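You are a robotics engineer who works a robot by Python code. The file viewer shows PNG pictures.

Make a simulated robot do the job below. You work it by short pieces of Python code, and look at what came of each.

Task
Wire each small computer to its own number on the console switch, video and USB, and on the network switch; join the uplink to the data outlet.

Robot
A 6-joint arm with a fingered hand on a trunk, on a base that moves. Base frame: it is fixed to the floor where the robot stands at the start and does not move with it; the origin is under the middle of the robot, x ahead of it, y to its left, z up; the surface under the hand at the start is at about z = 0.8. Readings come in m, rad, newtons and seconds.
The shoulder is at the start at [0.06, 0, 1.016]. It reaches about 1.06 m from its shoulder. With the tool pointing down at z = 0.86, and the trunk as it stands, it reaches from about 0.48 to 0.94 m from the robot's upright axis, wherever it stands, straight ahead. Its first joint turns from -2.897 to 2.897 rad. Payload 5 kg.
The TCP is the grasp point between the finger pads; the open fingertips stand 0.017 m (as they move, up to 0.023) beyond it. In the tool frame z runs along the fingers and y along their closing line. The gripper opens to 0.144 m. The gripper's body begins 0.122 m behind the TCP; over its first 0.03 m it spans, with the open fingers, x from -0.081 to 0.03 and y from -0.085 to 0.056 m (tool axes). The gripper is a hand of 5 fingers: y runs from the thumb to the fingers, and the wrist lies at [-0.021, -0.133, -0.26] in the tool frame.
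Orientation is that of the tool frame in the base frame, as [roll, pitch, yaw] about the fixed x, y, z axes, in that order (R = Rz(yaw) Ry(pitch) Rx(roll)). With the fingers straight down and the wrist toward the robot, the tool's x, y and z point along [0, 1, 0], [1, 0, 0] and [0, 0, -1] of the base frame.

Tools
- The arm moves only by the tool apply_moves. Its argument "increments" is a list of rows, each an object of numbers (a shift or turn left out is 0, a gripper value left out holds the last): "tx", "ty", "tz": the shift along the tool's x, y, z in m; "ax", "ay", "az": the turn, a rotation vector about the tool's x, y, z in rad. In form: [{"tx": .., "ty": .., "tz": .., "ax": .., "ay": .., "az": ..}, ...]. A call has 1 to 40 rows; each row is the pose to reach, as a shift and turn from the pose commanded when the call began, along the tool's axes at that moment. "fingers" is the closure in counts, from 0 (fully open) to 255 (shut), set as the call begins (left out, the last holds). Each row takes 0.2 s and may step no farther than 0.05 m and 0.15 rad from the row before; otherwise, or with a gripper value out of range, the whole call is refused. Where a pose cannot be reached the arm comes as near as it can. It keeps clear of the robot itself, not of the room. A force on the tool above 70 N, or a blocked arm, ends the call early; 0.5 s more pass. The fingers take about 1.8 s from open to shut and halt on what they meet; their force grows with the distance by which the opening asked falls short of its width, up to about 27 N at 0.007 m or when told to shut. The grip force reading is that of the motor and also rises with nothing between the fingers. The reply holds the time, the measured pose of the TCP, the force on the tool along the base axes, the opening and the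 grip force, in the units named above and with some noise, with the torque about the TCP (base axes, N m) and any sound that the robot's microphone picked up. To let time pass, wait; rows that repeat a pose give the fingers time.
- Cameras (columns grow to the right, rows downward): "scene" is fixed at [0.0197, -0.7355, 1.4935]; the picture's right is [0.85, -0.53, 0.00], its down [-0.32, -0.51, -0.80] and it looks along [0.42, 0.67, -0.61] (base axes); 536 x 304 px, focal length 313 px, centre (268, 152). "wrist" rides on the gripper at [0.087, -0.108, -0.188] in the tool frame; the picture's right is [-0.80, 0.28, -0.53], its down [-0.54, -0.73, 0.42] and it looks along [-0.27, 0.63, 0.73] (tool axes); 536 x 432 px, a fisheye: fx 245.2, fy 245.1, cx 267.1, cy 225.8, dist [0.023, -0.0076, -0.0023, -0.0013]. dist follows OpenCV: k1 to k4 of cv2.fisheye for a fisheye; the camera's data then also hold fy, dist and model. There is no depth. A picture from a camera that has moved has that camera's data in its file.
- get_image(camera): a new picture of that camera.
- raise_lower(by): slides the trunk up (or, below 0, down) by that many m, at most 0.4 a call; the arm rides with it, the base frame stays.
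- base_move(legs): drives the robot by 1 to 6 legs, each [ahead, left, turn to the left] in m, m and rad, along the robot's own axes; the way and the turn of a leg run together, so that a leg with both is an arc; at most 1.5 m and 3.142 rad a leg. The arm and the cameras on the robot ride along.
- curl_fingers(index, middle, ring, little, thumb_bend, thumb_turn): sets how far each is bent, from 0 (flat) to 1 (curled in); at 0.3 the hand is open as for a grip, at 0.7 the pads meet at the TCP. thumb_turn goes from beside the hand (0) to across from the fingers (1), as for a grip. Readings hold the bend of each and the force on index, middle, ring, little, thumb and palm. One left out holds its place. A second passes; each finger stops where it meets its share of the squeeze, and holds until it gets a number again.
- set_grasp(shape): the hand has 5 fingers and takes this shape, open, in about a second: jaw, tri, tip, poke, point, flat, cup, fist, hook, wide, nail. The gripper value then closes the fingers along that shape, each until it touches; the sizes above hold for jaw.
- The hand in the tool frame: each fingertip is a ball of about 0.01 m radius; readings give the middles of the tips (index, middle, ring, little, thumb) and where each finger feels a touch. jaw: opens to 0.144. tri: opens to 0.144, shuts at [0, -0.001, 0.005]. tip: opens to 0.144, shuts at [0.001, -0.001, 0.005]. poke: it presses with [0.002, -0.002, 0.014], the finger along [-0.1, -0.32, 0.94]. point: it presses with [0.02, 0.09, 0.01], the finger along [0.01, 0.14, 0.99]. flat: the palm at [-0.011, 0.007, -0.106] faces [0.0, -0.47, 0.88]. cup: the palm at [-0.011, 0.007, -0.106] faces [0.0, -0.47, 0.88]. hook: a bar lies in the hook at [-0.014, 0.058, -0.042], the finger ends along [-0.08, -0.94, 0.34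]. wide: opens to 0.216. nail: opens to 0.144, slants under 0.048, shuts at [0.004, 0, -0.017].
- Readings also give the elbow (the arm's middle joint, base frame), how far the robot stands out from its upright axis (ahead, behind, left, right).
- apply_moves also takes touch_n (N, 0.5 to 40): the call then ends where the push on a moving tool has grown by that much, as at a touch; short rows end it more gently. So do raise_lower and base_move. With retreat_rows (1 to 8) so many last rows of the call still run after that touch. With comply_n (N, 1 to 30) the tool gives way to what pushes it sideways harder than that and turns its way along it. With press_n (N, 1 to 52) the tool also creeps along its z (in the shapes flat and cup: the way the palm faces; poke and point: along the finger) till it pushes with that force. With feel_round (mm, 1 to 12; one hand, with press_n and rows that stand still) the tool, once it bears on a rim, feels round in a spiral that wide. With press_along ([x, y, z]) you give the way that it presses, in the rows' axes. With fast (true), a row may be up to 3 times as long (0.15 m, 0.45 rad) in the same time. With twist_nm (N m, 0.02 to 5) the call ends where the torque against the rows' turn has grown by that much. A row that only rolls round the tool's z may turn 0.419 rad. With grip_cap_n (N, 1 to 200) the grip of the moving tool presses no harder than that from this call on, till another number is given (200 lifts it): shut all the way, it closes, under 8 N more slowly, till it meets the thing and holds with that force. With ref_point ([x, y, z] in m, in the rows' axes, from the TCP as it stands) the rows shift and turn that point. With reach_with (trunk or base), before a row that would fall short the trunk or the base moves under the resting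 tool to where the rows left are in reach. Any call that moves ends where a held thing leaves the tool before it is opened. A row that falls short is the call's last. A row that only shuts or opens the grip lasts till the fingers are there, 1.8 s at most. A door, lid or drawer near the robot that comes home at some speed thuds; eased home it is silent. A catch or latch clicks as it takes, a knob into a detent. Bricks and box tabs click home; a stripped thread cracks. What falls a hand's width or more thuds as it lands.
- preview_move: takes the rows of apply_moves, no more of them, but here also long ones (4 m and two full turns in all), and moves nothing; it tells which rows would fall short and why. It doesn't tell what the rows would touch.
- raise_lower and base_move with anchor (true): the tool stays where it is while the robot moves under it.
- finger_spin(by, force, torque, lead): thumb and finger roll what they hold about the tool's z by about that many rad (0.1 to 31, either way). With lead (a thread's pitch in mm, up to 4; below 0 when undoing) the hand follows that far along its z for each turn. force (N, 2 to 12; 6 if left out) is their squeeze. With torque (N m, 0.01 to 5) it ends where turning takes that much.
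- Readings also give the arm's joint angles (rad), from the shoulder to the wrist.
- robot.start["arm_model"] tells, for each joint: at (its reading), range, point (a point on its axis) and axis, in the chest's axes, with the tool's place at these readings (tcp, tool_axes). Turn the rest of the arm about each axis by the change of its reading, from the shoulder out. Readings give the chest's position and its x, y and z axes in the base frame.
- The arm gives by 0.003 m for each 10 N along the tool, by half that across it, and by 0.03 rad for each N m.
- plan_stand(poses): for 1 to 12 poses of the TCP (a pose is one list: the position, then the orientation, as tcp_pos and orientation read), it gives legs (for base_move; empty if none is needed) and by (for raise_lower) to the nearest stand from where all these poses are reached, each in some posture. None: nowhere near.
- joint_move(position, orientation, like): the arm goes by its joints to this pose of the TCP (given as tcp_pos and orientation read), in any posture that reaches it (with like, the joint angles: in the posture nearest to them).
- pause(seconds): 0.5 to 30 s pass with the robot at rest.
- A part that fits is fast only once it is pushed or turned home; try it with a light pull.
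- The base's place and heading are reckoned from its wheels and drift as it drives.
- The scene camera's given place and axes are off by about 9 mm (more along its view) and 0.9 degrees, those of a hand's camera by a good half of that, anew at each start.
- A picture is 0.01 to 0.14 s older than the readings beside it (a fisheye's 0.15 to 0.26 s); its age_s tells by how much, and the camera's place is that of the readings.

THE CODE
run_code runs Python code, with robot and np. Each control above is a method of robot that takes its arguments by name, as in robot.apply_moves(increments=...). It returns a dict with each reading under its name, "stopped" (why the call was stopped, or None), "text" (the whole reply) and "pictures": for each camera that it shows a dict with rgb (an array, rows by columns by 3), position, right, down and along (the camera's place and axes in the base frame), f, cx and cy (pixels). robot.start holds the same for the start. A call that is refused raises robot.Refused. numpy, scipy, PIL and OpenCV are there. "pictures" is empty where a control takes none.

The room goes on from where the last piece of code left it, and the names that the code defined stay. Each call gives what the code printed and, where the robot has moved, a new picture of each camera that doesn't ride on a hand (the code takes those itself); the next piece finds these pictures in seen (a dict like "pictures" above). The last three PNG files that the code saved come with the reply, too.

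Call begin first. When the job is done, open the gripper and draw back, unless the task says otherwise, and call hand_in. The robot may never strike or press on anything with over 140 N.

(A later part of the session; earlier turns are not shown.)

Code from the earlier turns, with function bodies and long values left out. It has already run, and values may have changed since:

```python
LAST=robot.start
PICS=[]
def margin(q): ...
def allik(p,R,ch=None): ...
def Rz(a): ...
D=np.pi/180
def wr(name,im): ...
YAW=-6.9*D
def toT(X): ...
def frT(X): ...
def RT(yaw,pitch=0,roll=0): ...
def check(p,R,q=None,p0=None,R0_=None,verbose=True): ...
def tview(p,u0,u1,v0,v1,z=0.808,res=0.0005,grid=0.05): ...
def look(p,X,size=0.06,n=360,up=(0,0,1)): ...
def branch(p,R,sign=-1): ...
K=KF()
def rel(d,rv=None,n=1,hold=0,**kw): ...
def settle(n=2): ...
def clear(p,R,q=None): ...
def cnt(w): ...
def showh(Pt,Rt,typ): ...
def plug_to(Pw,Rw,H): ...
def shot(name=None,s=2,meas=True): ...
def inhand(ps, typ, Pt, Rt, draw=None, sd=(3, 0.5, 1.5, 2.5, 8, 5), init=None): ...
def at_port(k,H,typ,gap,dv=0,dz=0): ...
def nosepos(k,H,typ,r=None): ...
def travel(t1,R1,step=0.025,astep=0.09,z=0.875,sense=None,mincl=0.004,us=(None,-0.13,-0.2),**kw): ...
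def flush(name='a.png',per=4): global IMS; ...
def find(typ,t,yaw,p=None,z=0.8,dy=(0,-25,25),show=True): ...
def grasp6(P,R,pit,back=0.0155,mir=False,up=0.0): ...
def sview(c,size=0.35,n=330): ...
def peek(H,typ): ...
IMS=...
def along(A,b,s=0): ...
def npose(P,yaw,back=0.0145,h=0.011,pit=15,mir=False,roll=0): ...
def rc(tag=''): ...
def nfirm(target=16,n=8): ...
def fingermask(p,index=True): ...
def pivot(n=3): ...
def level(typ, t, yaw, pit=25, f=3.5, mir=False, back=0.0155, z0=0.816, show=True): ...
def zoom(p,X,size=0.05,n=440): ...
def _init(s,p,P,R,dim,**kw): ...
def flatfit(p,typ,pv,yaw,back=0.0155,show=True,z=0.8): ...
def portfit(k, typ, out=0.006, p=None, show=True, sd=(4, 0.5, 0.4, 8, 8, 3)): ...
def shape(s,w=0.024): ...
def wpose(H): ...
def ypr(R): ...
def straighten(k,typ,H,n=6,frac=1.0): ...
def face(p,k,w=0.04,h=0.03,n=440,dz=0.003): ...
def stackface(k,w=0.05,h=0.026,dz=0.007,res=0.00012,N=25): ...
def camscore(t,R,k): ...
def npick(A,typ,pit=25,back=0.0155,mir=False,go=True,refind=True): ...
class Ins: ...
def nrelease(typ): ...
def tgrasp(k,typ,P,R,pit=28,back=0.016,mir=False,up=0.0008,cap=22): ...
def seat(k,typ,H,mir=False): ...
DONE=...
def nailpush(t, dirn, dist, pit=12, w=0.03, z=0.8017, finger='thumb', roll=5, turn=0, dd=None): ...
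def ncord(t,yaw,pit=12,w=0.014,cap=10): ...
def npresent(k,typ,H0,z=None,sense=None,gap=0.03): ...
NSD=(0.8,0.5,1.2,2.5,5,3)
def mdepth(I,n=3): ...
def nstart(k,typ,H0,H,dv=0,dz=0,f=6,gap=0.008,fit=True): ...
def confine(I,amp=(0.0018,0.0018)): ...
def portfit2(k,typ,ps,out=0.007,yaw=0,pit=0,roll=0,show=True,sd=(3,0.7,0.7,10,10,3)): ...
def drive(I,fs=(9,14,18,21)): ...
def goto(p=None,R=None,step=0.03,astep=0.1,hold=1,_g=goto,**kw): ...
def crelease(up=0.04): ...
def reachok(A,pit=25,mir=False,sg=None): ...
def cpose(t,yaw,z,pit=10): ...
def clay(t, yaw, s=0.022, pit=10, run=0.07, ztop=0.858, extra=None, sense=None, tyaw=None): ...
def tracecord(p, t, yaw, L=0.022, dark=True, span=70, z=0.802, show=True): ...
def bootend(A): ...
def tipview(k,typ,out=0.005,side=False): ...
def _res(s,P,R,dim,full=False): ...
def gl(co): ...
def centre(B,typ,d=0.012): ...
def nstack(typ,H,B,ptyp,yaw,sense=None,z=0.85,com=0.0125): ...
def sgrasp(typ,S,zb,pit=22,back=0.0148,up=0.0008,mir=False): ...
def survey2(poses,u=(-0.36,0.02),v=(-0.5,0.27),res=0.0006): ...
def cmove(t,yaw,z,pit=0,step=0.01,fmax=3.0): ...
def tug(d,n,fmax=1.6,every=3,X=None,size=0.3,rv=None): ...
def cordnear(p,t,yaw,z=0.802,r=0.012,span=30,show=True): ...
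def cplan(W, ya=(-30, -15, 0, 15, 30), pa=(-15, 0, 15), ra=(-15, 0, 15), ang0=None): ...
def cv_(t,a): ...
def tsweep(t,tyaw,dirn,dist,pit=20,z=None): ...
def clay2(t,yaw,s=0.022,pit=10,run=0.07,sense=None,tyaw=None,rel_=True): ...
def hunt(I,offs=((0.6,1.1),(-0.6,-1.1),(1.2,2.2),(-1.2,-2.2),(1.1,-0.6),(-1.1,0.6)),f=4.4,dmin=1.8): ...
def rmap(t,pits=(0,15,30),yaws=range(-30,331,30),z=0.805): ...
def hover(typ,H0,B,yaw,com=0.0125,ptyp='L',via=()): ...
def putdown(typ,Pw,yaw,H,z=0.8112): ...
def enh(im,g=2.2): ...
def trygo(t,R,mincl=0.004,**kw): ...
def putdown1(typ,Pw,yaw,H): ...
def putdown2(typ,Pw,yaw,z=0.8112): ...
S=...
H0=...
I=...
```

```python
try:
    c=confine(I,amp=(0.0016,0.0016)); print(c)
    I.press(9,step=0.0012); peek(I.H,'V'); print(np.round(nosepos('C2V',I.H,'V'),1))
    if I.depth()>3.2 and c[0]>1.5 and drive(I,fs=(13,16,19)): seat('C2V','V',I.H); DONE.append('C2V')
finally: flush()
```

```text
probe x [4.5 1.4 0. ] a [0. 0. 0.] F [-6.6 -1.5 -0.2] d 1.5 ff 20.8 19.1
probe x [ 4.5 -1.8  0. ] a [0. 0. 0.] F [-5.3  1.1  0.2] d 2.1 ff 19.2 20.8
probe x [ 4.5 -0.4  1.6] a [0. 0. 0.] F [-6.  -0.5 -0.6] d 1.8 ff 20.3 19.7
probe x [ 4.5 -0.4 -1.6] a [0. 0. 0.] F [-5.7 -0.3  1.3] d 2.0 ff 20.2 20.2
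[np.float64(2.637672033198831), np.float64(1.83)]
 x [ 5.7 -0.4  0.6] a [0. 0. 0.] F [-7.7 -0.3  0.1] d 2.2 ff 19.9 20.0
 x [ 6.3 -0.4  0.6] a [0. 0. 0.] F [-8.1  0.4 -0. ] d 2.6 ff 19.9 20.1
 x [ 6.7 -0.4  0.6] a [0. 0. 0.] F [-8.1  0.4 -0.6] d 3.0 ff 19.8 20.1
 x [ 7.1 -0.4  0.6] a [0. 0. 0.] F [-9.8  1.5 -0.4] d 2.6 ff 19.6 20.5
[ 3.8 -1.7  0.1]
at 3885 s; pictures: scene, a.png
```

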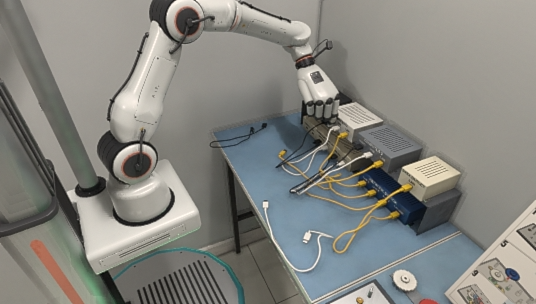

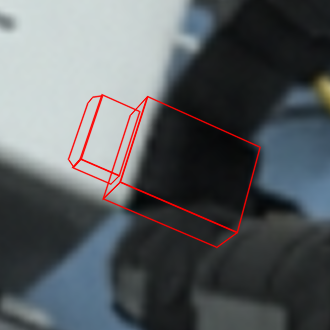

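```python
try:
    I.press(12.5,step=0.0012); print(np.round(nosepos('C2V',I.H,'V'),1))
    if I.snap or (I.depth()>3.4 and drive(I,fs=(15,18))): seat('C2V','V',I.H); DONE.append('C2V')
finally: flush()
```

```text
x [8.3 0.  0.6] a [0. 0. 0.] F [-11.   -0.4  -0.8] d 3.3 ff 20.4 19.8
 x [8.9 0.  0.4] a [0. 0. 0.] F [-11.7  -0.8  -0.9] d 3.7 ff 20.4 19.6
 x [ 9.3 -0.2  0.1] a [0. 0. 0.] F [-11.6  -0.5  -0.3] d 4.1 ff 20.3 19.9
 x [ 9.7 -0.2  0.1] a [0. 0. 0.] F [-13.3  -0.1   0.3] d 3.7 ff 19.7 19.5
[ 5.7 -0.5 -0.4]
HEARD ['heard: snap']
drive [ 9.1 -1.8 -0.8] x [11.6 -0.2  0.1] a [0. 0. 0.] F [-10.1   0.4   0.3] d 7.1 ff 19.2 19.9
home [11.3  0.4 -0.3] [-10.2   0.   -0.1] []
pull [ 9.   0.4 -2.1] [ 3.1  0.5 -0.3]
portfit C2V gap 1.6 [ 0. -0.] ypr [-1.  -3.3  1.9] [np.float64(0.256)]
at 3900 s; pictures: scene, a.png
```

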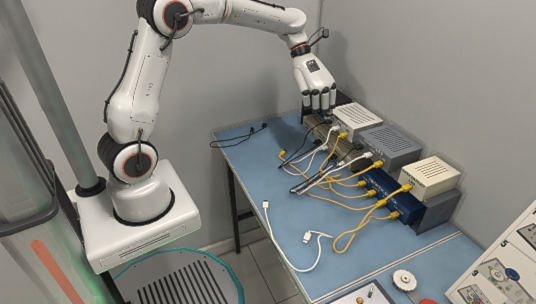

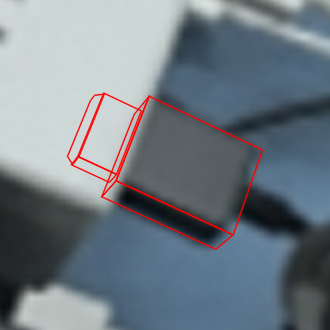

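```python
try:
    trygo((-0.075,-0.05,0.975),RT(0,25)); settle(1); p=shot()
    for k,t in (('C2V','V'),('C2U','U'),('C2L','L')): portfit(k,t,out=0.0005,p=p,sd=(3,0.5,0.4,2,2,2))
    trygo((-0.19,-0.02,0.95),RT(20,8)); settle(1); p=shot('c.png')
    wr('b.png',enh(tview(PICS[-1],-0.36,0.03,-0.2,0.27,res=0.0005,z=0.803)))
finally: flush()
```

```text
portfit C2V gap 0.0 [-0.2  0.1] ypr [-0.7 -0.1  0.1] [np.float64(0.199)]
portfit C2U gap -0.3 [-0.2  0. ] ypr [0.7 0.9 0.9] [np.float64(0.446)]
portfit C2L gap 0.9 [ 0.1 -0. ] ypr [0.2 0.1 0.1] [np.float64(0.371)]
at 3906 s; pictures: scene, c.png, b.png, a.png
```

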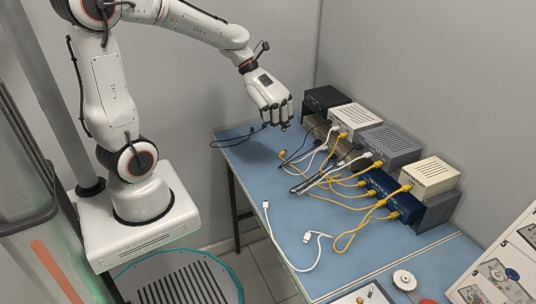

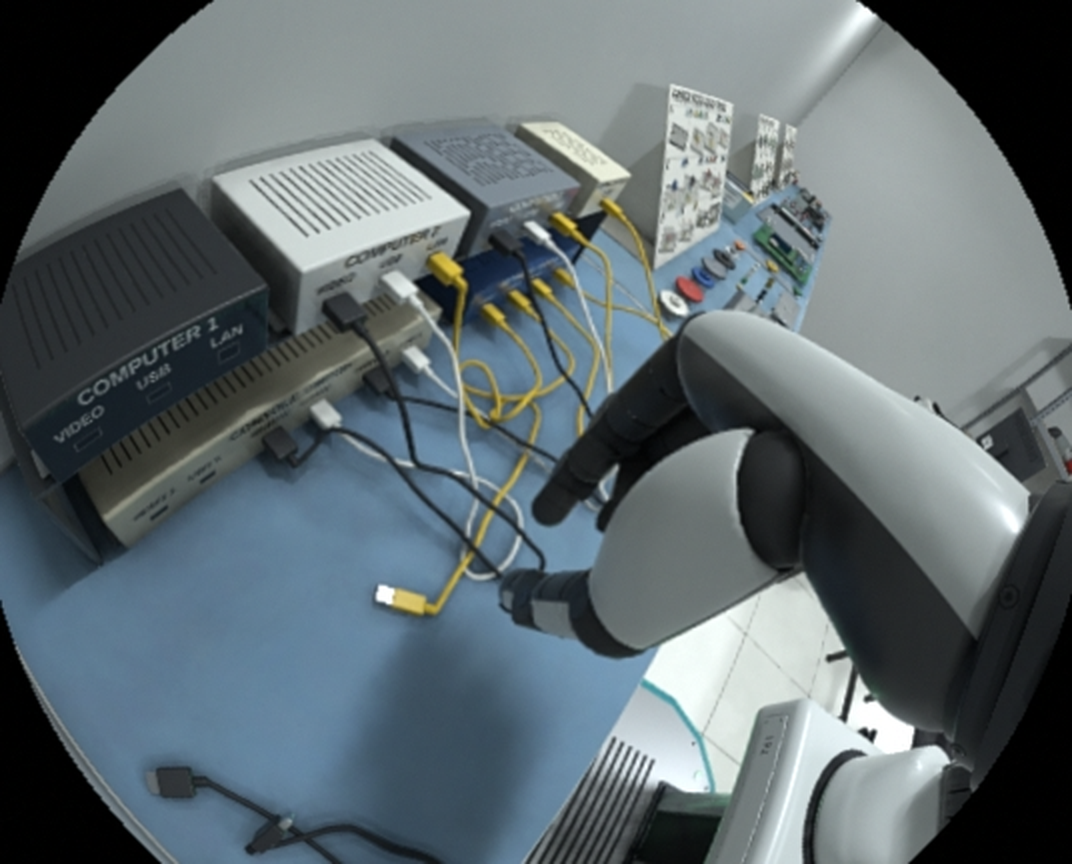

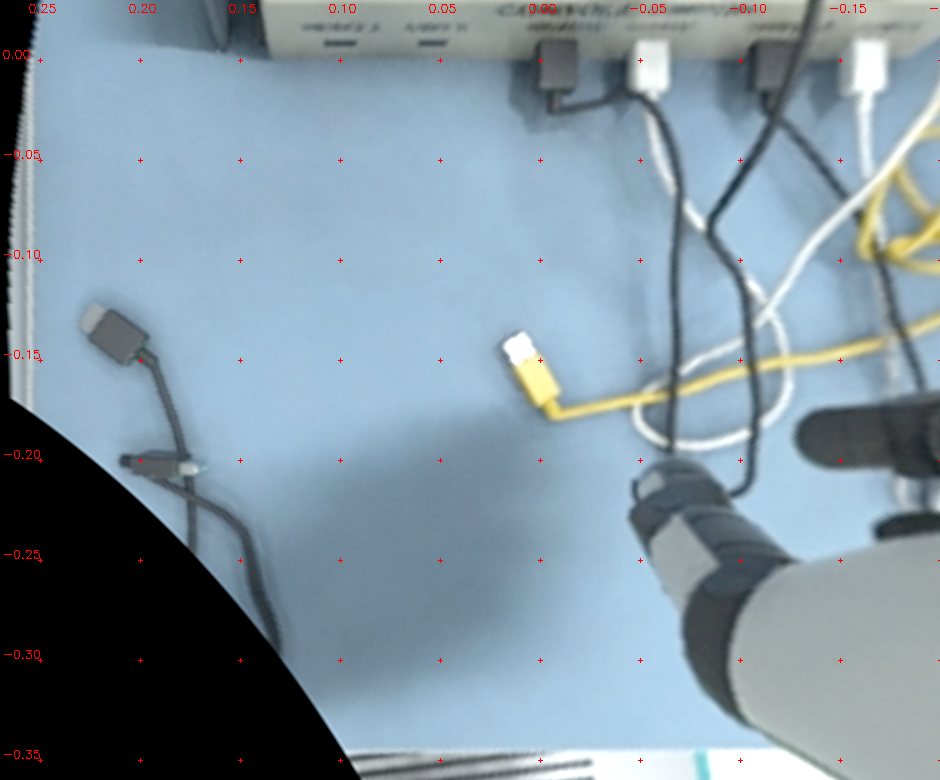

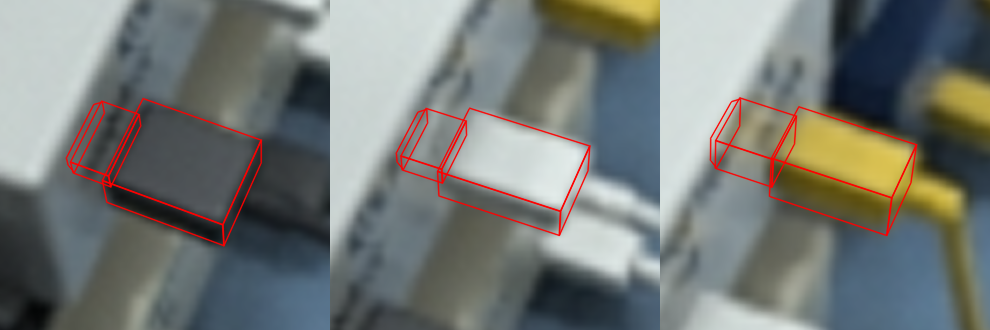

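```python
try:
    trygo((-0.22,-0.25,0.95),RT(0,0)); trygo((-0.27,-0.33,0.93),RT(-20,-5)); settle(1); p=shot('c.png')
    wr('b.png',enh(tview(PICS[-1],-0.42,-0.05,-0.55,-0.05,res=0.0006,z=0.803))); print(np.round(LAST['joint angles'],2))
finally: flush()
```

```text
[ 0.41  0.09  0.    2.01 -1.11  1.49  1.46]
at 3912 s; pictures: scene, c.png, b.png
```

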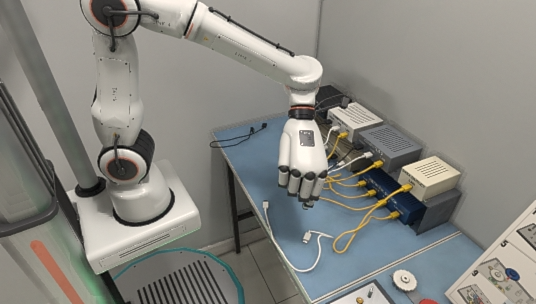

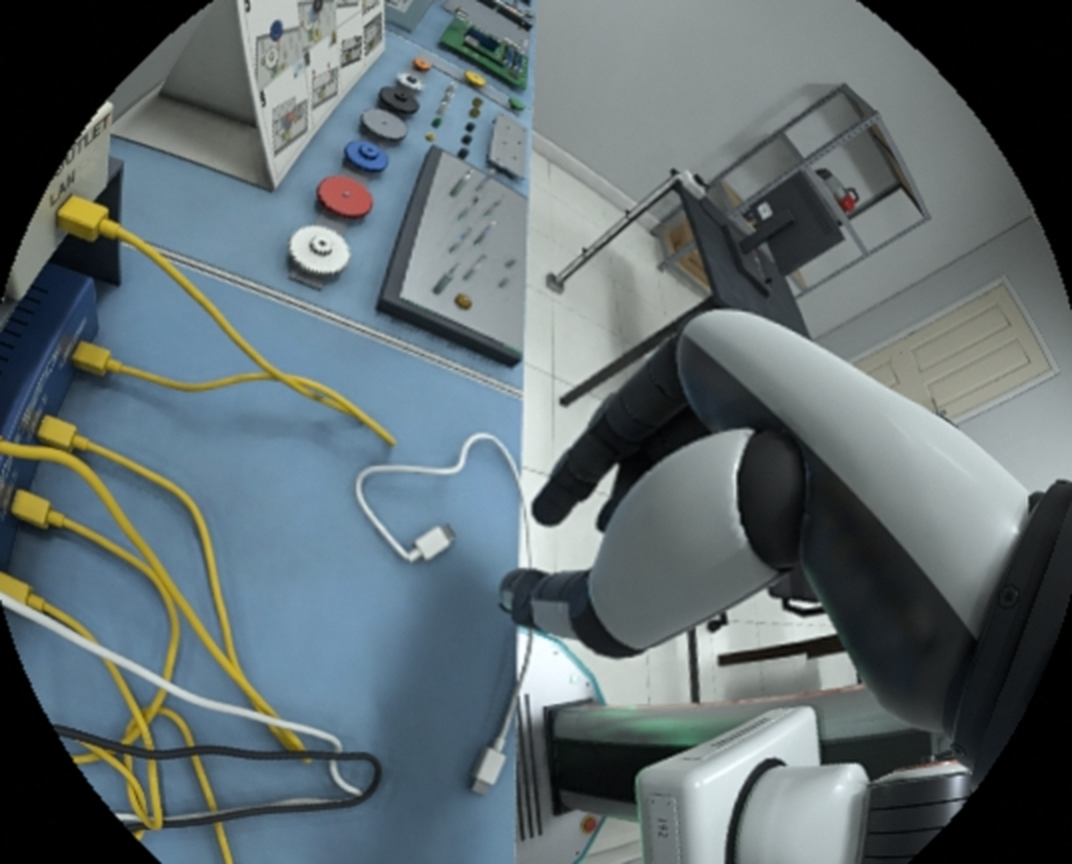

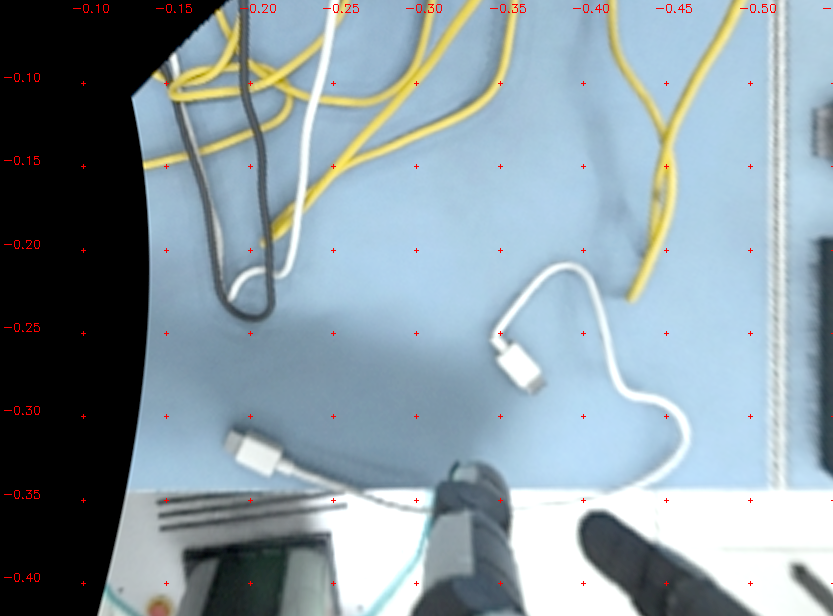

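```python
try:
    Ab=find('U',(-0.316,-0.194),68,p); Aa=find('U',(-0.277,-0.367),215,p)
    for A in (Ab,Aa):
        for pit,mir in ((-20,False),(-10,False),(0,False),(10,False),(20,False),(0,True),(-15,True)):
            g,Rp=npose(*A,pit=pit,mir=mir); print(pit,mir,[(np.round(q,2).tolist(),round(float(margin(q)),2),float(clear(g,Rp,q)['dev'])) for q in allik(g,Rp) if q[3]>0])
finally: flush()
```

```text
find U [-0.3159 -0.1953  0.804 ] yaw 61.5 [0.13]
find U [-0.2762 -0.3677  0.804 ] yaw 221.5 [0.24]
-20 False [([0.16, -0.16, 0.0, 2.73, 1.84, -0.63, -1.34], -0.16, 0.248), ([0.16, -0.16, 0.0, 2.73, -1.62, 0.63, 1.48], -0.16, 0.248)]
-10 False [([0.33, -0.24, 0.0, 2.77, 1.69, -0.36, -1.38], -0.2, 0.256), ([0.33, -0.24, 0.0, 2.77, -1.63, 0.36, 1.59], -0.2, 0.256)]
0 False [([0.52, -0.26, 0.0, 2.79, 1.09, -0.08, -0.97], -0.23, 0.263), ([0.52, -0.26, 0.0, 2.79, -2.1, 0.08, 2.14], -0.23, 0.263)]
10 False [([0.72, -0.23, 0.0, 2.8, 1.83, 0.24, -1.93], -0.23, 0.266), ([0.72, -0.23, 0.0, 2.8, -1.19, -0.24, 1.33], -0.23, 0.266)]
20 False [([0.9, -0.14, 0.0, 2.78, 1.63, 0.52, -1.93], -0.21, 0.269), ([0.9, -0.14, 0.0, 2.78, -1.25, -0.52, 1.47], -0.21, 0.269)]
0 True [([0.47, 0.4, 0.0, 1.99, -2.55, -1.67, 0.61], 0.32, 0.153), ([0.47, 0.4, 0.0, 1.99, -0.42, 1.67, 2.74], 0.26, 0.135)]
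-15 True [([0.35, 0.46, 0.0, 1.94, -2.66, -1.72, 0.9], 0.21, 0.118), ([0.35, 0.46, 0.0, 1.94, -0.56, 1.72, 3.0], 0.01, 0.108)]
-20 False [([0.9, 0.66, 0.0, 1.58, -2.21, -1.9, 0.45], 0.65, 0.177), ([0.9, 0.66, 0.0, 1.58, -0.28, 1.9, 2.38], 0.62, 0.148)]
-10 False [([0.83, 0.66, 0.0, 1.56, -2.31, -1.89, 0.61], 0.55, 0.15), ([0.82, 0.66, 0.0, 1.56, -0.38, 1.89, 2.55], 0.45, 0.122)]
0 False [([0.76, 0.68, 0.0, 1.53, -2.4, -1.91, 0.79], 0.47, 0.121), ([0.76, 0.68, 0.0, 1.53, -0.48, 1.91, 2.7], 0.3, 0.094)]
10 False [([0.69, 0.72, 0.0, 1.48, -2.47, -1.96, 0.97], 0.4, 0.089), ([0.69, 0.72, 0.0, 1.48, -0.6, 1.96, 2.83], 0.17, 0.065)]
20 False [([0.63, 0.77, 0.0, 1.43, -2.51, -2.04, 1.16], 0.35, 0.055), ([0.63, 0.77, 0.0, 1.43, -0.74, 2.04, 2.94], 0.06, 0.034)]
0 True [([0.73, 0.08, 0.0, 2.44, 1.53, -0.17, -1.25], 0.12, 0.212), ([0.73, 0.08, 0.0, 2.44, -1.7, 0.17, 1.81], 0.12, 0.212)]
-15 True [([0.92, 0.1, 0.0, 2.48, 2.04, 0.23, -1.97], 0.09, 0.223), ([0.92, 0.1, 0.0, 2.48, -0.98, -0.23, 1.29], 0.09, 0.223)]
at 3912 s; pictures: a.png
```

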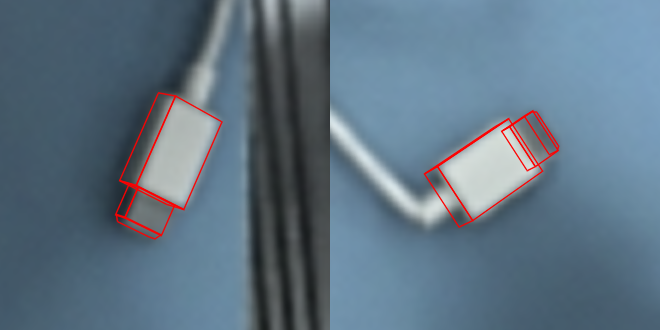

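```python
try:
    shape('nail',0.026)
    g,Rp=npose(*Aa,pit=8)
    travel(toT(g+[0,0,0.06]),Rp,z=0.9,sense=-1,fingers=cnt(0.0257),grip_cap_n=5); print(np.round(LAST['joint angles'],2))
    H0=npick(Aa,'U',pit=8); rel((0,0,0.03),n=4,hold=1); rc('up')
finally: flush()
```

```text
[ 0.7   0.62  0.    1.47 -0.67  2.1   2.73]
find U [-0.2773 -0.3673  0.804 ] yaw 221.6 [0.1]
ball h 10.7
down w 0.0276 ff 0.7 2.3 F [-0.1  0.2  2.5] [[5.0, -5.3, 11.0], [-5.5, 7.5, 10.7]] [[3.4, 24.5, -15.9], [2.9, -23.5, -17.8]]
shut w 0.0092 ff 17.0 18.5 F [ 0.8 -0.   3.6] [[-3.8, -6.4, 4.0], [-2.3, 8.0, 5.3]] [[5.8, 13.6, -15.7], [3.2, -17.0, -17.6]]
  nose [28.2 -3.7 -6.7] roll 0.1 yaw 4.9 pitch 7.9 contacts in plug [[-17.9, -8.9, 0.7], [-16.7, 7.9, 1.4]]
up w 0.0091 ff 16.7 17.0 F [ 0.2 -0.2 -0.9] [[-3.4, -6.3, 5.4], [-2.6, 8.2, 5.7]] [[5.8, 13.6, -15.7], [3.2, -17.0, -17.6]]
at 3941 s; pictures: scene, a.png
```

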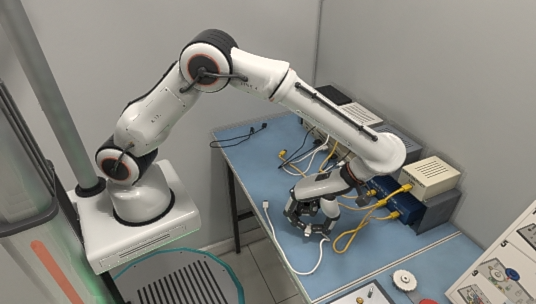

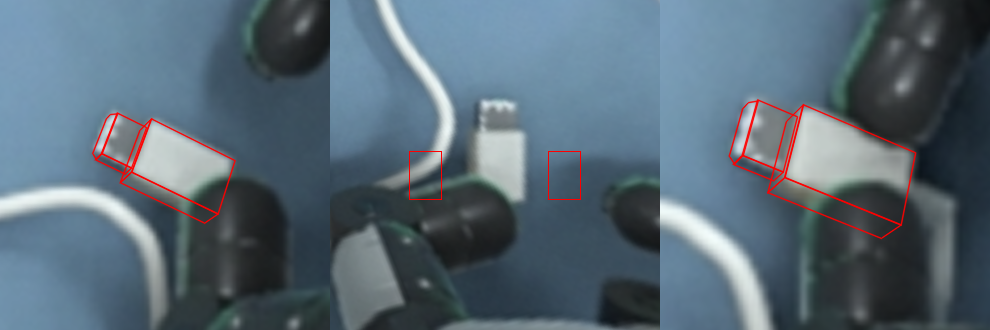

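```python
try:
    goto(frT((-0.265,-0.38,0.90)),K.R,step=0.015)
    travel((-0.28,-0.36,0.90),RT(-25,5),z=0.90,sense=+1,step=0.018,astep=0.08,us=(None,)); rc(); sview((-0.28,-0.33,0.84),0.4); print(np.round(LAST['joint angles'],2))
    for t,yw in (((-0.28,-0.25,0.885),-25),((-0.27,-0.15,0.875),-20)):
        q,m,j,e,cl=check(frT(t),RT(yw,5)); assert m>0.04 and j<0.4
        goto(frT(t),RT(yw,5),step=0.015,touch_n=2.5); rc(); sview((-0.28,-0.26,0.84),0.5)
finally: flush()
```

```text
w 0.0091 ff 16.6 16.9 F [ 0.2 -0.5 -0.1] [[-3.5, -6.2, 5.1], [-1.2, 8.2, 5.4]] [[5.8, 13.6, -15.7], [3.2, -17.0, -17.6]]
[ 0.47  0.04  0.    2.16 -1.12  1.26  1.77]
q [ 0.2   0.    0.    2.24 -1.09  1.39  1.93] margin 0.32 jump 0.04 err 0.0000 {'table': 0.071, 'dev': 0.174, 'wall': 0.268, 'back': 0.274}
 w 0.0091 ff 16.6 16.9 F [-0.8  0.3 -0.2] [[-3.6, -7.3, 5.9], [-1.9, 8.3, 5.6]] [[5.8, 13.6, -15.7], [3.2, -17.0, -17.6]]
q [-0.06  0.03  0.    2.24 -1.05  1.47  2.03] margin 0.31 jump 0.04 err 0.0000 {'table': 0.061, 'dev': 0.166, 'wall': 0.202, 'back': 0.27}
 w 0.0088 ff 16.5 16.8 F [-0.1  0.8 -1. ] [[-4.0, -6.1, 6.6], [-2.0, 7.9, 6.0]] [[5.8, 13.6, -15.7], [3.2, -17.0, -17.6]]
at 3959 s; pictures: scene, a.png
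```

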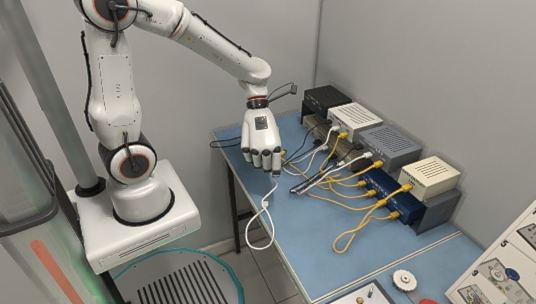

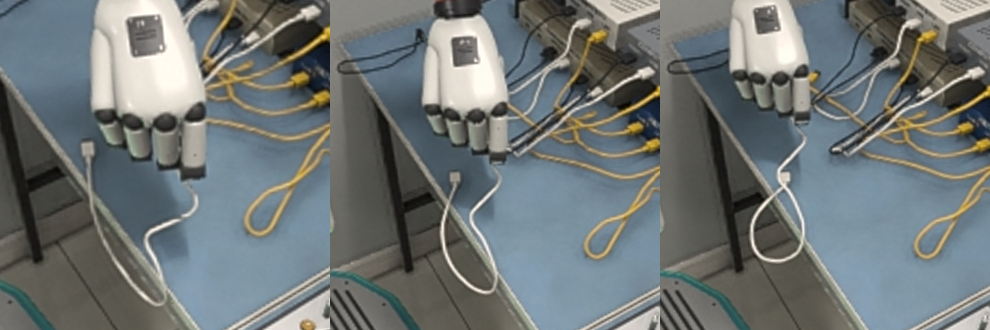

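```python
try:
    for t,yw,pit in (((-0.25,-0.07,0.865),-5,5),((-0.21,-0.02,0.855),15,8)):
        q,m,j,e,cl=check(frT(t),RT(yw,pit)); assert m>0.04 and j<0.4
        goto(frT(t),RT(yw,pit),step=0.012,touch_n=2.5); rc(); sview((-0.28,-0.15,0.82),0.45)
    settle(1); p=shot(); B=find('L',(-0.149,0.008),30,p); H=inhand([PICS[-1]],'U',*H0,IMS,sd=NSD); showh(*H,'U')
    Pw,yaw,H=hover('U',H,B,38,com=0.012); sview((-0.28,-0.15,0.82),0.45)
finally: flush()
```

```text
q [-0.26  0.07  0.    2.23 -1.06  1.41  2.03] margin 0.33 jump 0.03 err 0.0000 {'table': 0.051, 'dev': 0.164, 'wall': 0.127, 'back': 0.27}
 w 0.0088 ff 16.6 16.7 F [ 0.5 -0.1 -0.2] [[-3.8, -6.8, 6.0], [-2.6, 8.2, 5.4]] [[5.8, 13.6, -15.7], [3.2, -17.0, -17.6]]
q [-0.34  0.08  0.    2.25 -1.13  1.17  2.02] margin 0.31 jump 0.04 err 0.0000 {'table': 0.041, 'dev': 0.165, 'wall': 0.104, 'back': 0.275}
 w 0.0089 ff 16.8 17.0 F [0.4 0.7 0.2] [[-3.8, -6.8, 5.2], [-2.5, 7.9, 5.6]] [[5.8, 13.6, -15.7], [4.0, -17.0, -17.1]]
find L [-0.1496  0.0086  0.8056] yaw 30.9 [0.25]
  nose [28.7 -3.6 -7.5] roll -1.5 yaw 5.5 pitch 6.1 contacts in plug [[-19.0, -8.7, -1.0], [-19.2, 8.1, 1.2]]
 w 0.0089 ff 16.8 16.9 F [-0.  -0.4  0.1] [[-4.7, -5.8, 6.1], [-2.7, 8.6, 6.1]] [[5.8, 13.6, -15.7], [4.0, -17.0, -17.1]]
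  nose [28.4 -3.3 -7.1] roll -1.9 yaw 5.4 pitch 6.6 contacts in plug [[-19.3, -8.4, -0.9], [-17.8, 7.6, 1.0]]
at 3971 s; pictures: scene, a.png
```

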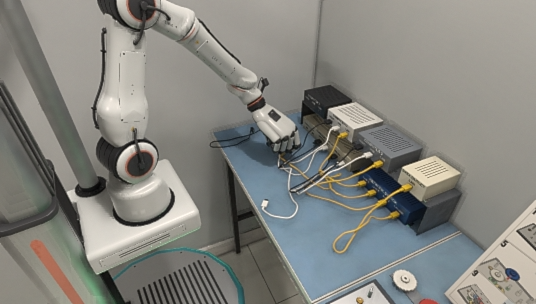

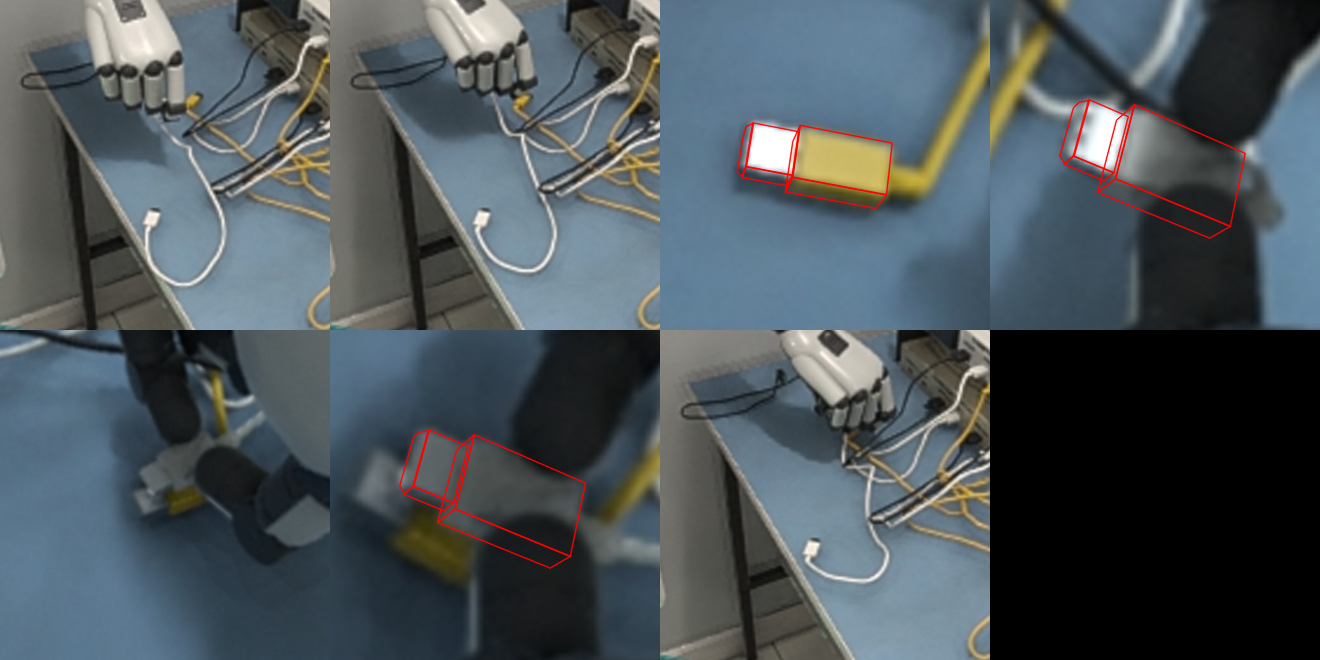

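```python
try:
    g,Rp=plug_to(Pw,Rz(YAW+yaw*D),H); goto(g+Rz(YAW)@[0.006,0.008,0.008],Rp,step=0.006)
    putdown1('U',Pw,yaw,H)
    rel((0,0,0),hold=4,fingers=cnt(0.0235)); IMS.append(enh(look(shot(),Pw-Rz(YAW+yaw*D)@[0.01,0,0],0.07,330)))
finally: flush()
```

```text
stack z 0.0 [-0.5 -0.3  3.5]
 w 0.0211 ff 0.0 0.0 F [-0.1 -0.3  0.3] None [[2.6, 21.5, -14.5], [3.1, -21.6, -17.7]]
at 3983 s; pictures: scene, a.png
```

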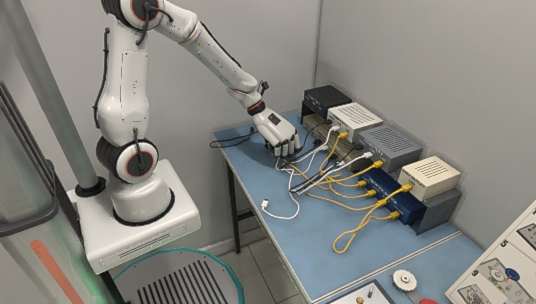

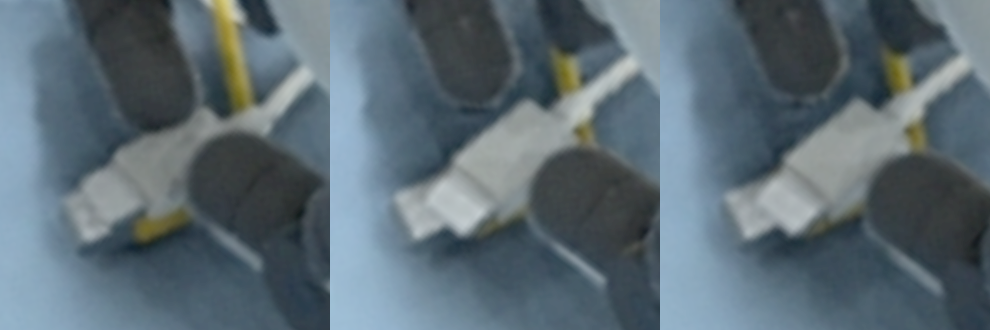

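```python
try:
    S=putdown2('U',Pw-Rz(YAW+yaw*D)@[0.003,0,0],48)
    for dy in (0,6):
      for pit in (15,20,25):
        gg,RR=grasp6(S[0],Rz(YAW+(S[1]+dy)*D),pit,back=0.0148,up=0.0015); qq=branch(gg,RR,1); print(dy,pit,None if qq is None else (np.round(qq,2),round(margin(qq),2)))
finally: flush()
```

```text
find U [-0.1584  0.0069  0.8152] yaw 89.1 [0.29]
0 15 (array([ 0.16,  0.1 ,  0.  ,  2.38,  1.48,  0.26, -1.46]), np.float64(0.19))
0 20 (array([ 0.22,  0.12,  0.  ,  2.38,  1.52,  0.38, -1.56]), np.float64(0.19))
0 25 (array([ 0.28,  0.15,  0.  ,  2.38,  1.52,  0.5 , -1.63]), np.float64(0.19))
6 15 (array([ 0.2 ,  0.12,  0.  ,  2.34,  1.34,  0.36, -1.49]), np.float64(0.22))
6 20 (array([ 0.26,  0.15,  0.  ,  2.34,  1.36,  0.48, -1.56]), np.float64(0.23))
6 25 (array([ 0.31,  0.19,  0.  ,  2.32,  1.36,  0.59, -1.62]), np.float64(0.24))
at 3990 s; pictures: scene, a.png
```

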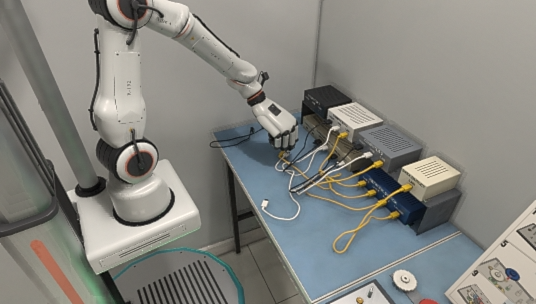

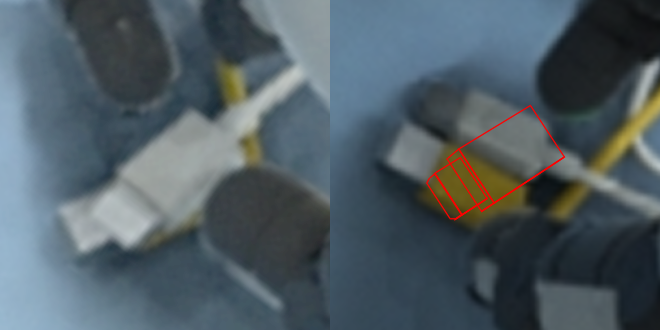

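```python
try:
    rel((0,0,0.02),n=2); X=frT((-0.16,-0.015,0.806))
    for t,yw,pit in (((-0.19,-0.02,0.865),20,10),((-0.17,-0.04,0.875),70,5)):
        trygo(t,RT(yw,pit)); settle(1); p=shot(); IMS.append(enh(look(p,X,0.09,330)))
        if yw==20: wr('b.png',enh(tview(PICS[-1],-0.3,-0.05,-0.2,0.1,res=0.0004,z=0.805)))
    sview((-0.2,-0.08,0.81),0.25)
finally: flush()
```

```text
at 3998 s; pictures: scene, b.png, a.png
```

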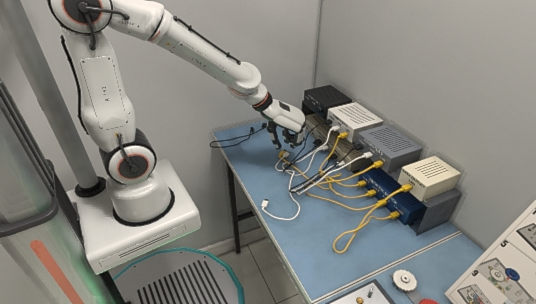

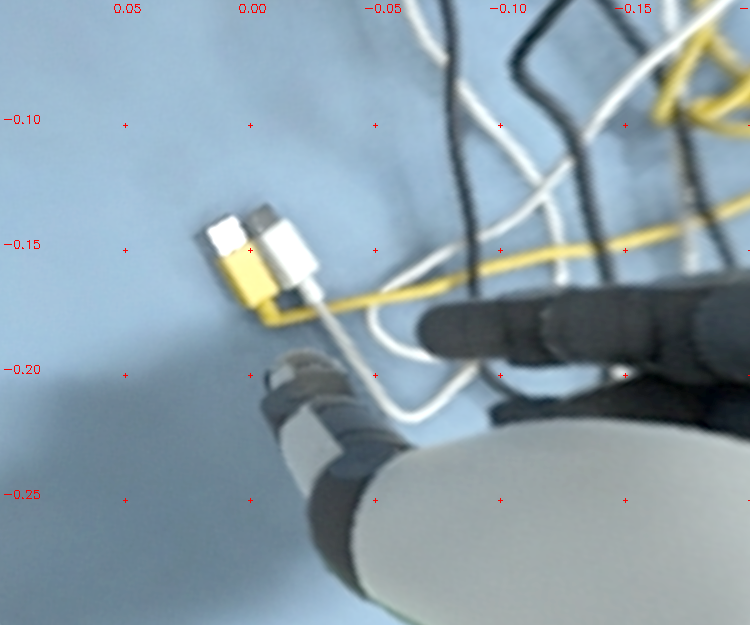

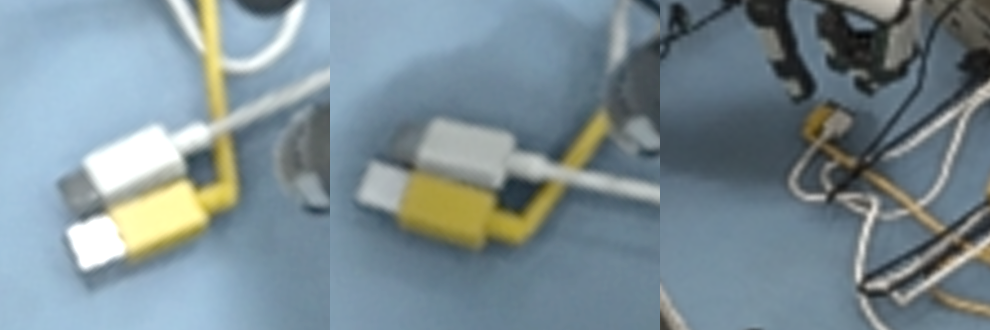

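```python
try:
    shape('nail',0.011); trygo((-0.215,-0.05,0.86),RT(35,8)); settle(1); p=shot()
    q,y=cordnear(p,(-0.196,-0.045),37,r=0.006,span=12,z=0.804)
    ncord(q,y,pit=6,w=0.011)
    cmove(q+[0.003,0.0],y,0.835,pit=6); sview((-0.18,-0.04,0.82),0.2); cmove(q+[0.0,0.0],y,0.875,pit=4); sview((-0.18,-0.04,0.84),0.2)
    IMS.append(enh(look(shot(),frT((-0.17,-0.025,0.83)),0.14,330)))
finally: flush()
```

```text
cord at [-0.1968 -0.0435] heading 29 score 165
ball h 12.3
cord w 0.0001 ff 0.0 0.1 F [ 0.2 -0.7  0.8] None [[4.6, 12.7, -15.9], [4.3, -3.7, -18.0]]
cord up w 0.0001 ff 0.1 0.0 F [-0.2 -0.4 -0.8] None [[5.5, 11.6, -16.8], [4.3, -3.7, -18.0]]
cmove [-0.194 -0.044  0.835] [ 0.2  0.2 -0.2]
cmove [-0.197 -0.043  0.875] [-0.4 -0.1  0. ]
at 4026 s; pictures: scene, a.png
```

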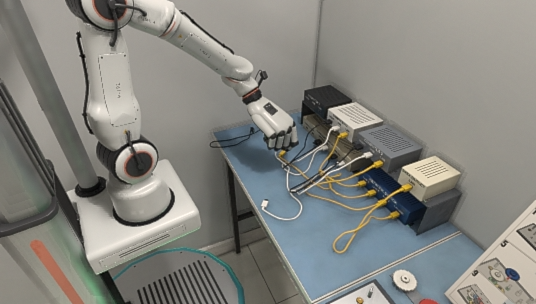

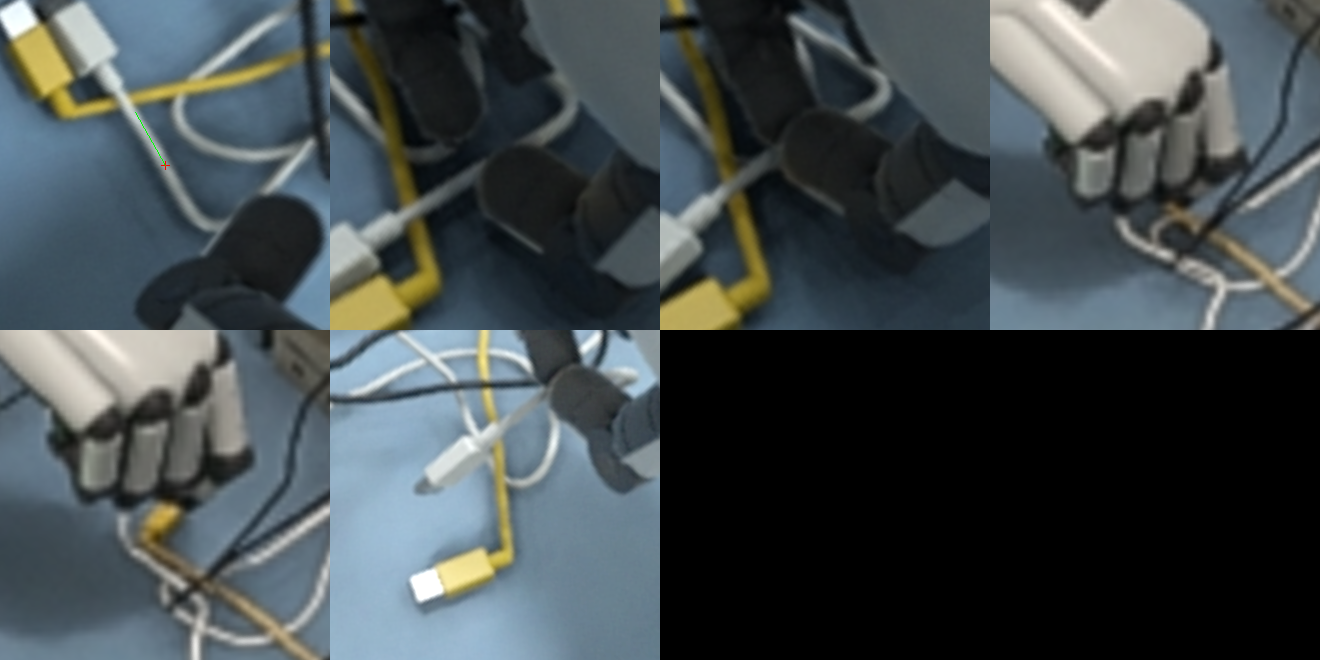

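```python
try:
    cmove((-0.235,0.0),28,0.868,pit=2); cmove((-0.255,0.012),28,0.845,pit=0); IMS.append(enh(look(shot(),frT((-0.225,0.03,0.82)),0.12,330)))
    for t,z in (((-0.262,0.008),0.825),((-0.27,0.004),0.812),((-0.277,0.0),0.805)): cmove(t,28,z,pit=0)
    IMS.append(enh(look(shot(),frT((-0.235,0.022,0.805)),0.1,330))); crelease(0.05); settle(1); p=shot(); IMS.append(enh(look(p,frT((-0.235,0.022,0.805)),0.1,330)))
    wr('b.png',enh(tview(PICS[-1],-0.36,-0.08,-0.2,0.14,res=0.0004,z=0.805))); sview((-0.26,-0.12,0.81),0.4)
finally: flush()
```

```text
cmove [-0.235  0.001  0.868] [-0.2  0.4 -0.3]
cmove [-0.255  0.012  0.845] [ 0.  0. -0.]
cmove [-0.262  0.008  0.825] [-0.3  0.4 -0.4]
cmove [-0.27   0.004  0.812] [-0.   0.4 -0.6]
cmove [-0.277 -0.     0.805] [-0.2 -0.1 -0.5]
at 4040 s; pictures: scene, b.png, a.png
```

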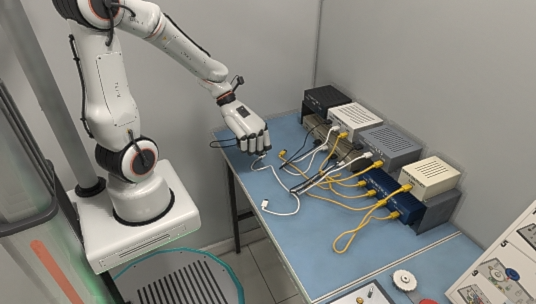

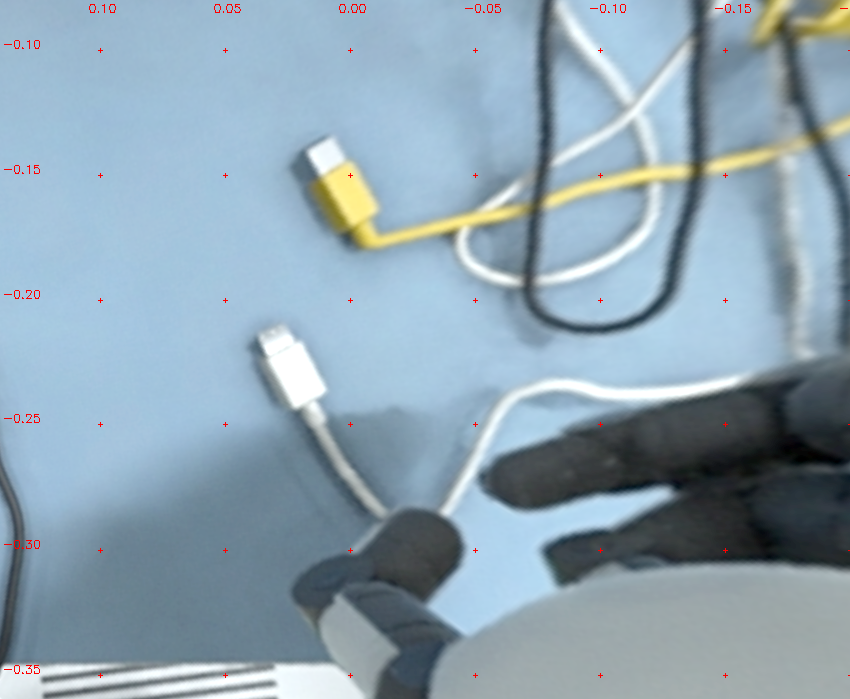

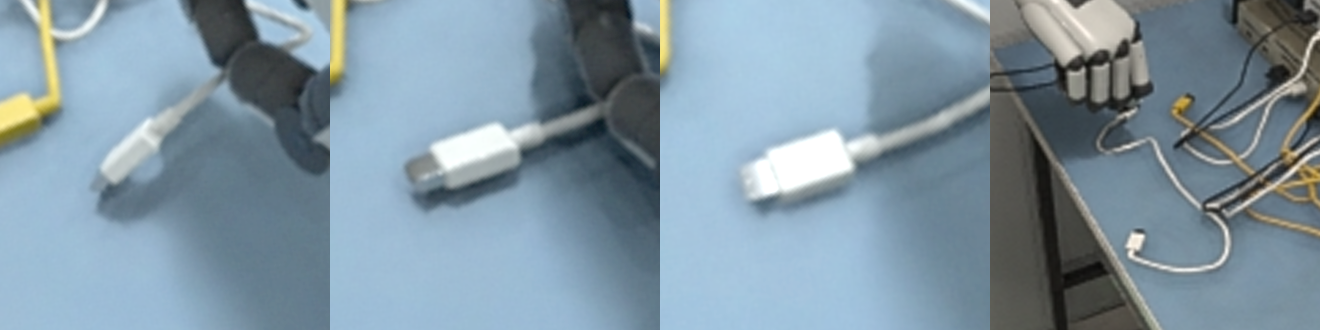

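```python
try:
    A=find('U',(-0.22,0.028),27,p); B=find('L',(-0.149,0.008),30,p); reachok(A,8)
    H0=npick(A,'U',pit=8); rel((0,0,0.02),n=3,hold=1); rc('up')
    Pw,yaw,H=hover('U',H0,B,28,com=0.0125,via=[(0.012,0.008,0.014)])
    putdown1('U',Pw,yaw,H)
    rel((0,0,0),hold=4,fingers=cnt(0.0245)); p=shot(); S=find('U',toT(Pw)[:2],yaw,p,z=0.8112); print(toT(Pw))
finally: flush()
```

```text
find U [-0.22    0.0283  0.804 ] yaw 29.4 [0.22]
find L [-0.1498  0.0092  0.8056] yaw 32.5 [0.29]
reach 8 (array([-0.44,  0.14,  0.  ,  2.39, -1.25,  0.94,  2.21]), np.float64(0.17), {'table': -0.0, 'dev': 0.197, 'wall': 0.09, 'back': 0.33})
find U [-0.2203  0.0284  0.804 ] yaw 28.0 [0.04]
ball h 11.4
down w 0.027 ff 2.7 2.3 F [-0.7 -0.2  3.8] [[-1.6, -4.5, 9.6], [-4.2, 8.6, 10.9]] [[3.9, 24.1, -16.2], [2.7, -24.8, -17.6]]
shut w 0.0097 ff 16.7 19.4 F [-0.6  0.5  3.5] [[-3.4, -6.7, 3.0], [-2.5, 8.7, 5.4]] [[5.9, 13.9, -15.5], [3.2, -18.0, -17.6]]
  nose [27.6 -2.5 -6.5] roll -0.1 yaw 3.4 pitch 8.1 contacts in plug [[-16.8, -7.6, 2.0], [-16.9, 7.8, 2.5]]
up w 0.009 ff 16.5 16.5 F [-0.1 -0.2  0.3] [[-3.0, -7.1, 3.3], [-1.1, 8.5, 5.7]] [[5.9, 13.9, -15.5], [3.0, -17.4, -17.9]]
 w 0.0093 ff 8.4 9.2 F [0.1 0.  0. ] [[0.2, -8.3, 3.0], [-3.0, 7.4, 6.0]] [[5.0, 14.4, -16.3], [5.7, -17.8, -18.3]]
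  nose [28.3 -1.3 -7.8] roll 0.0 yaw -0.4 pitch 7.0 contacts in plug [[-14.6, -7.5, 2.7], [-17.1, 8.9, 1.4]]
stack z -0.1 [-0.5 -0.2  1.6]
 w 0.0206 ff 0.0 0.1 F [-0.  -0.1  0.1] None [[4.4, 20.6, -14.3], [3.3, -21.9, -17.5]]
find U [-0.1499  0.0087  0.8152] yaw 30.9 [0.14]
[-0.1489  0.0086  0.8152]
at 4073 s; pictures: scene, a.png
```

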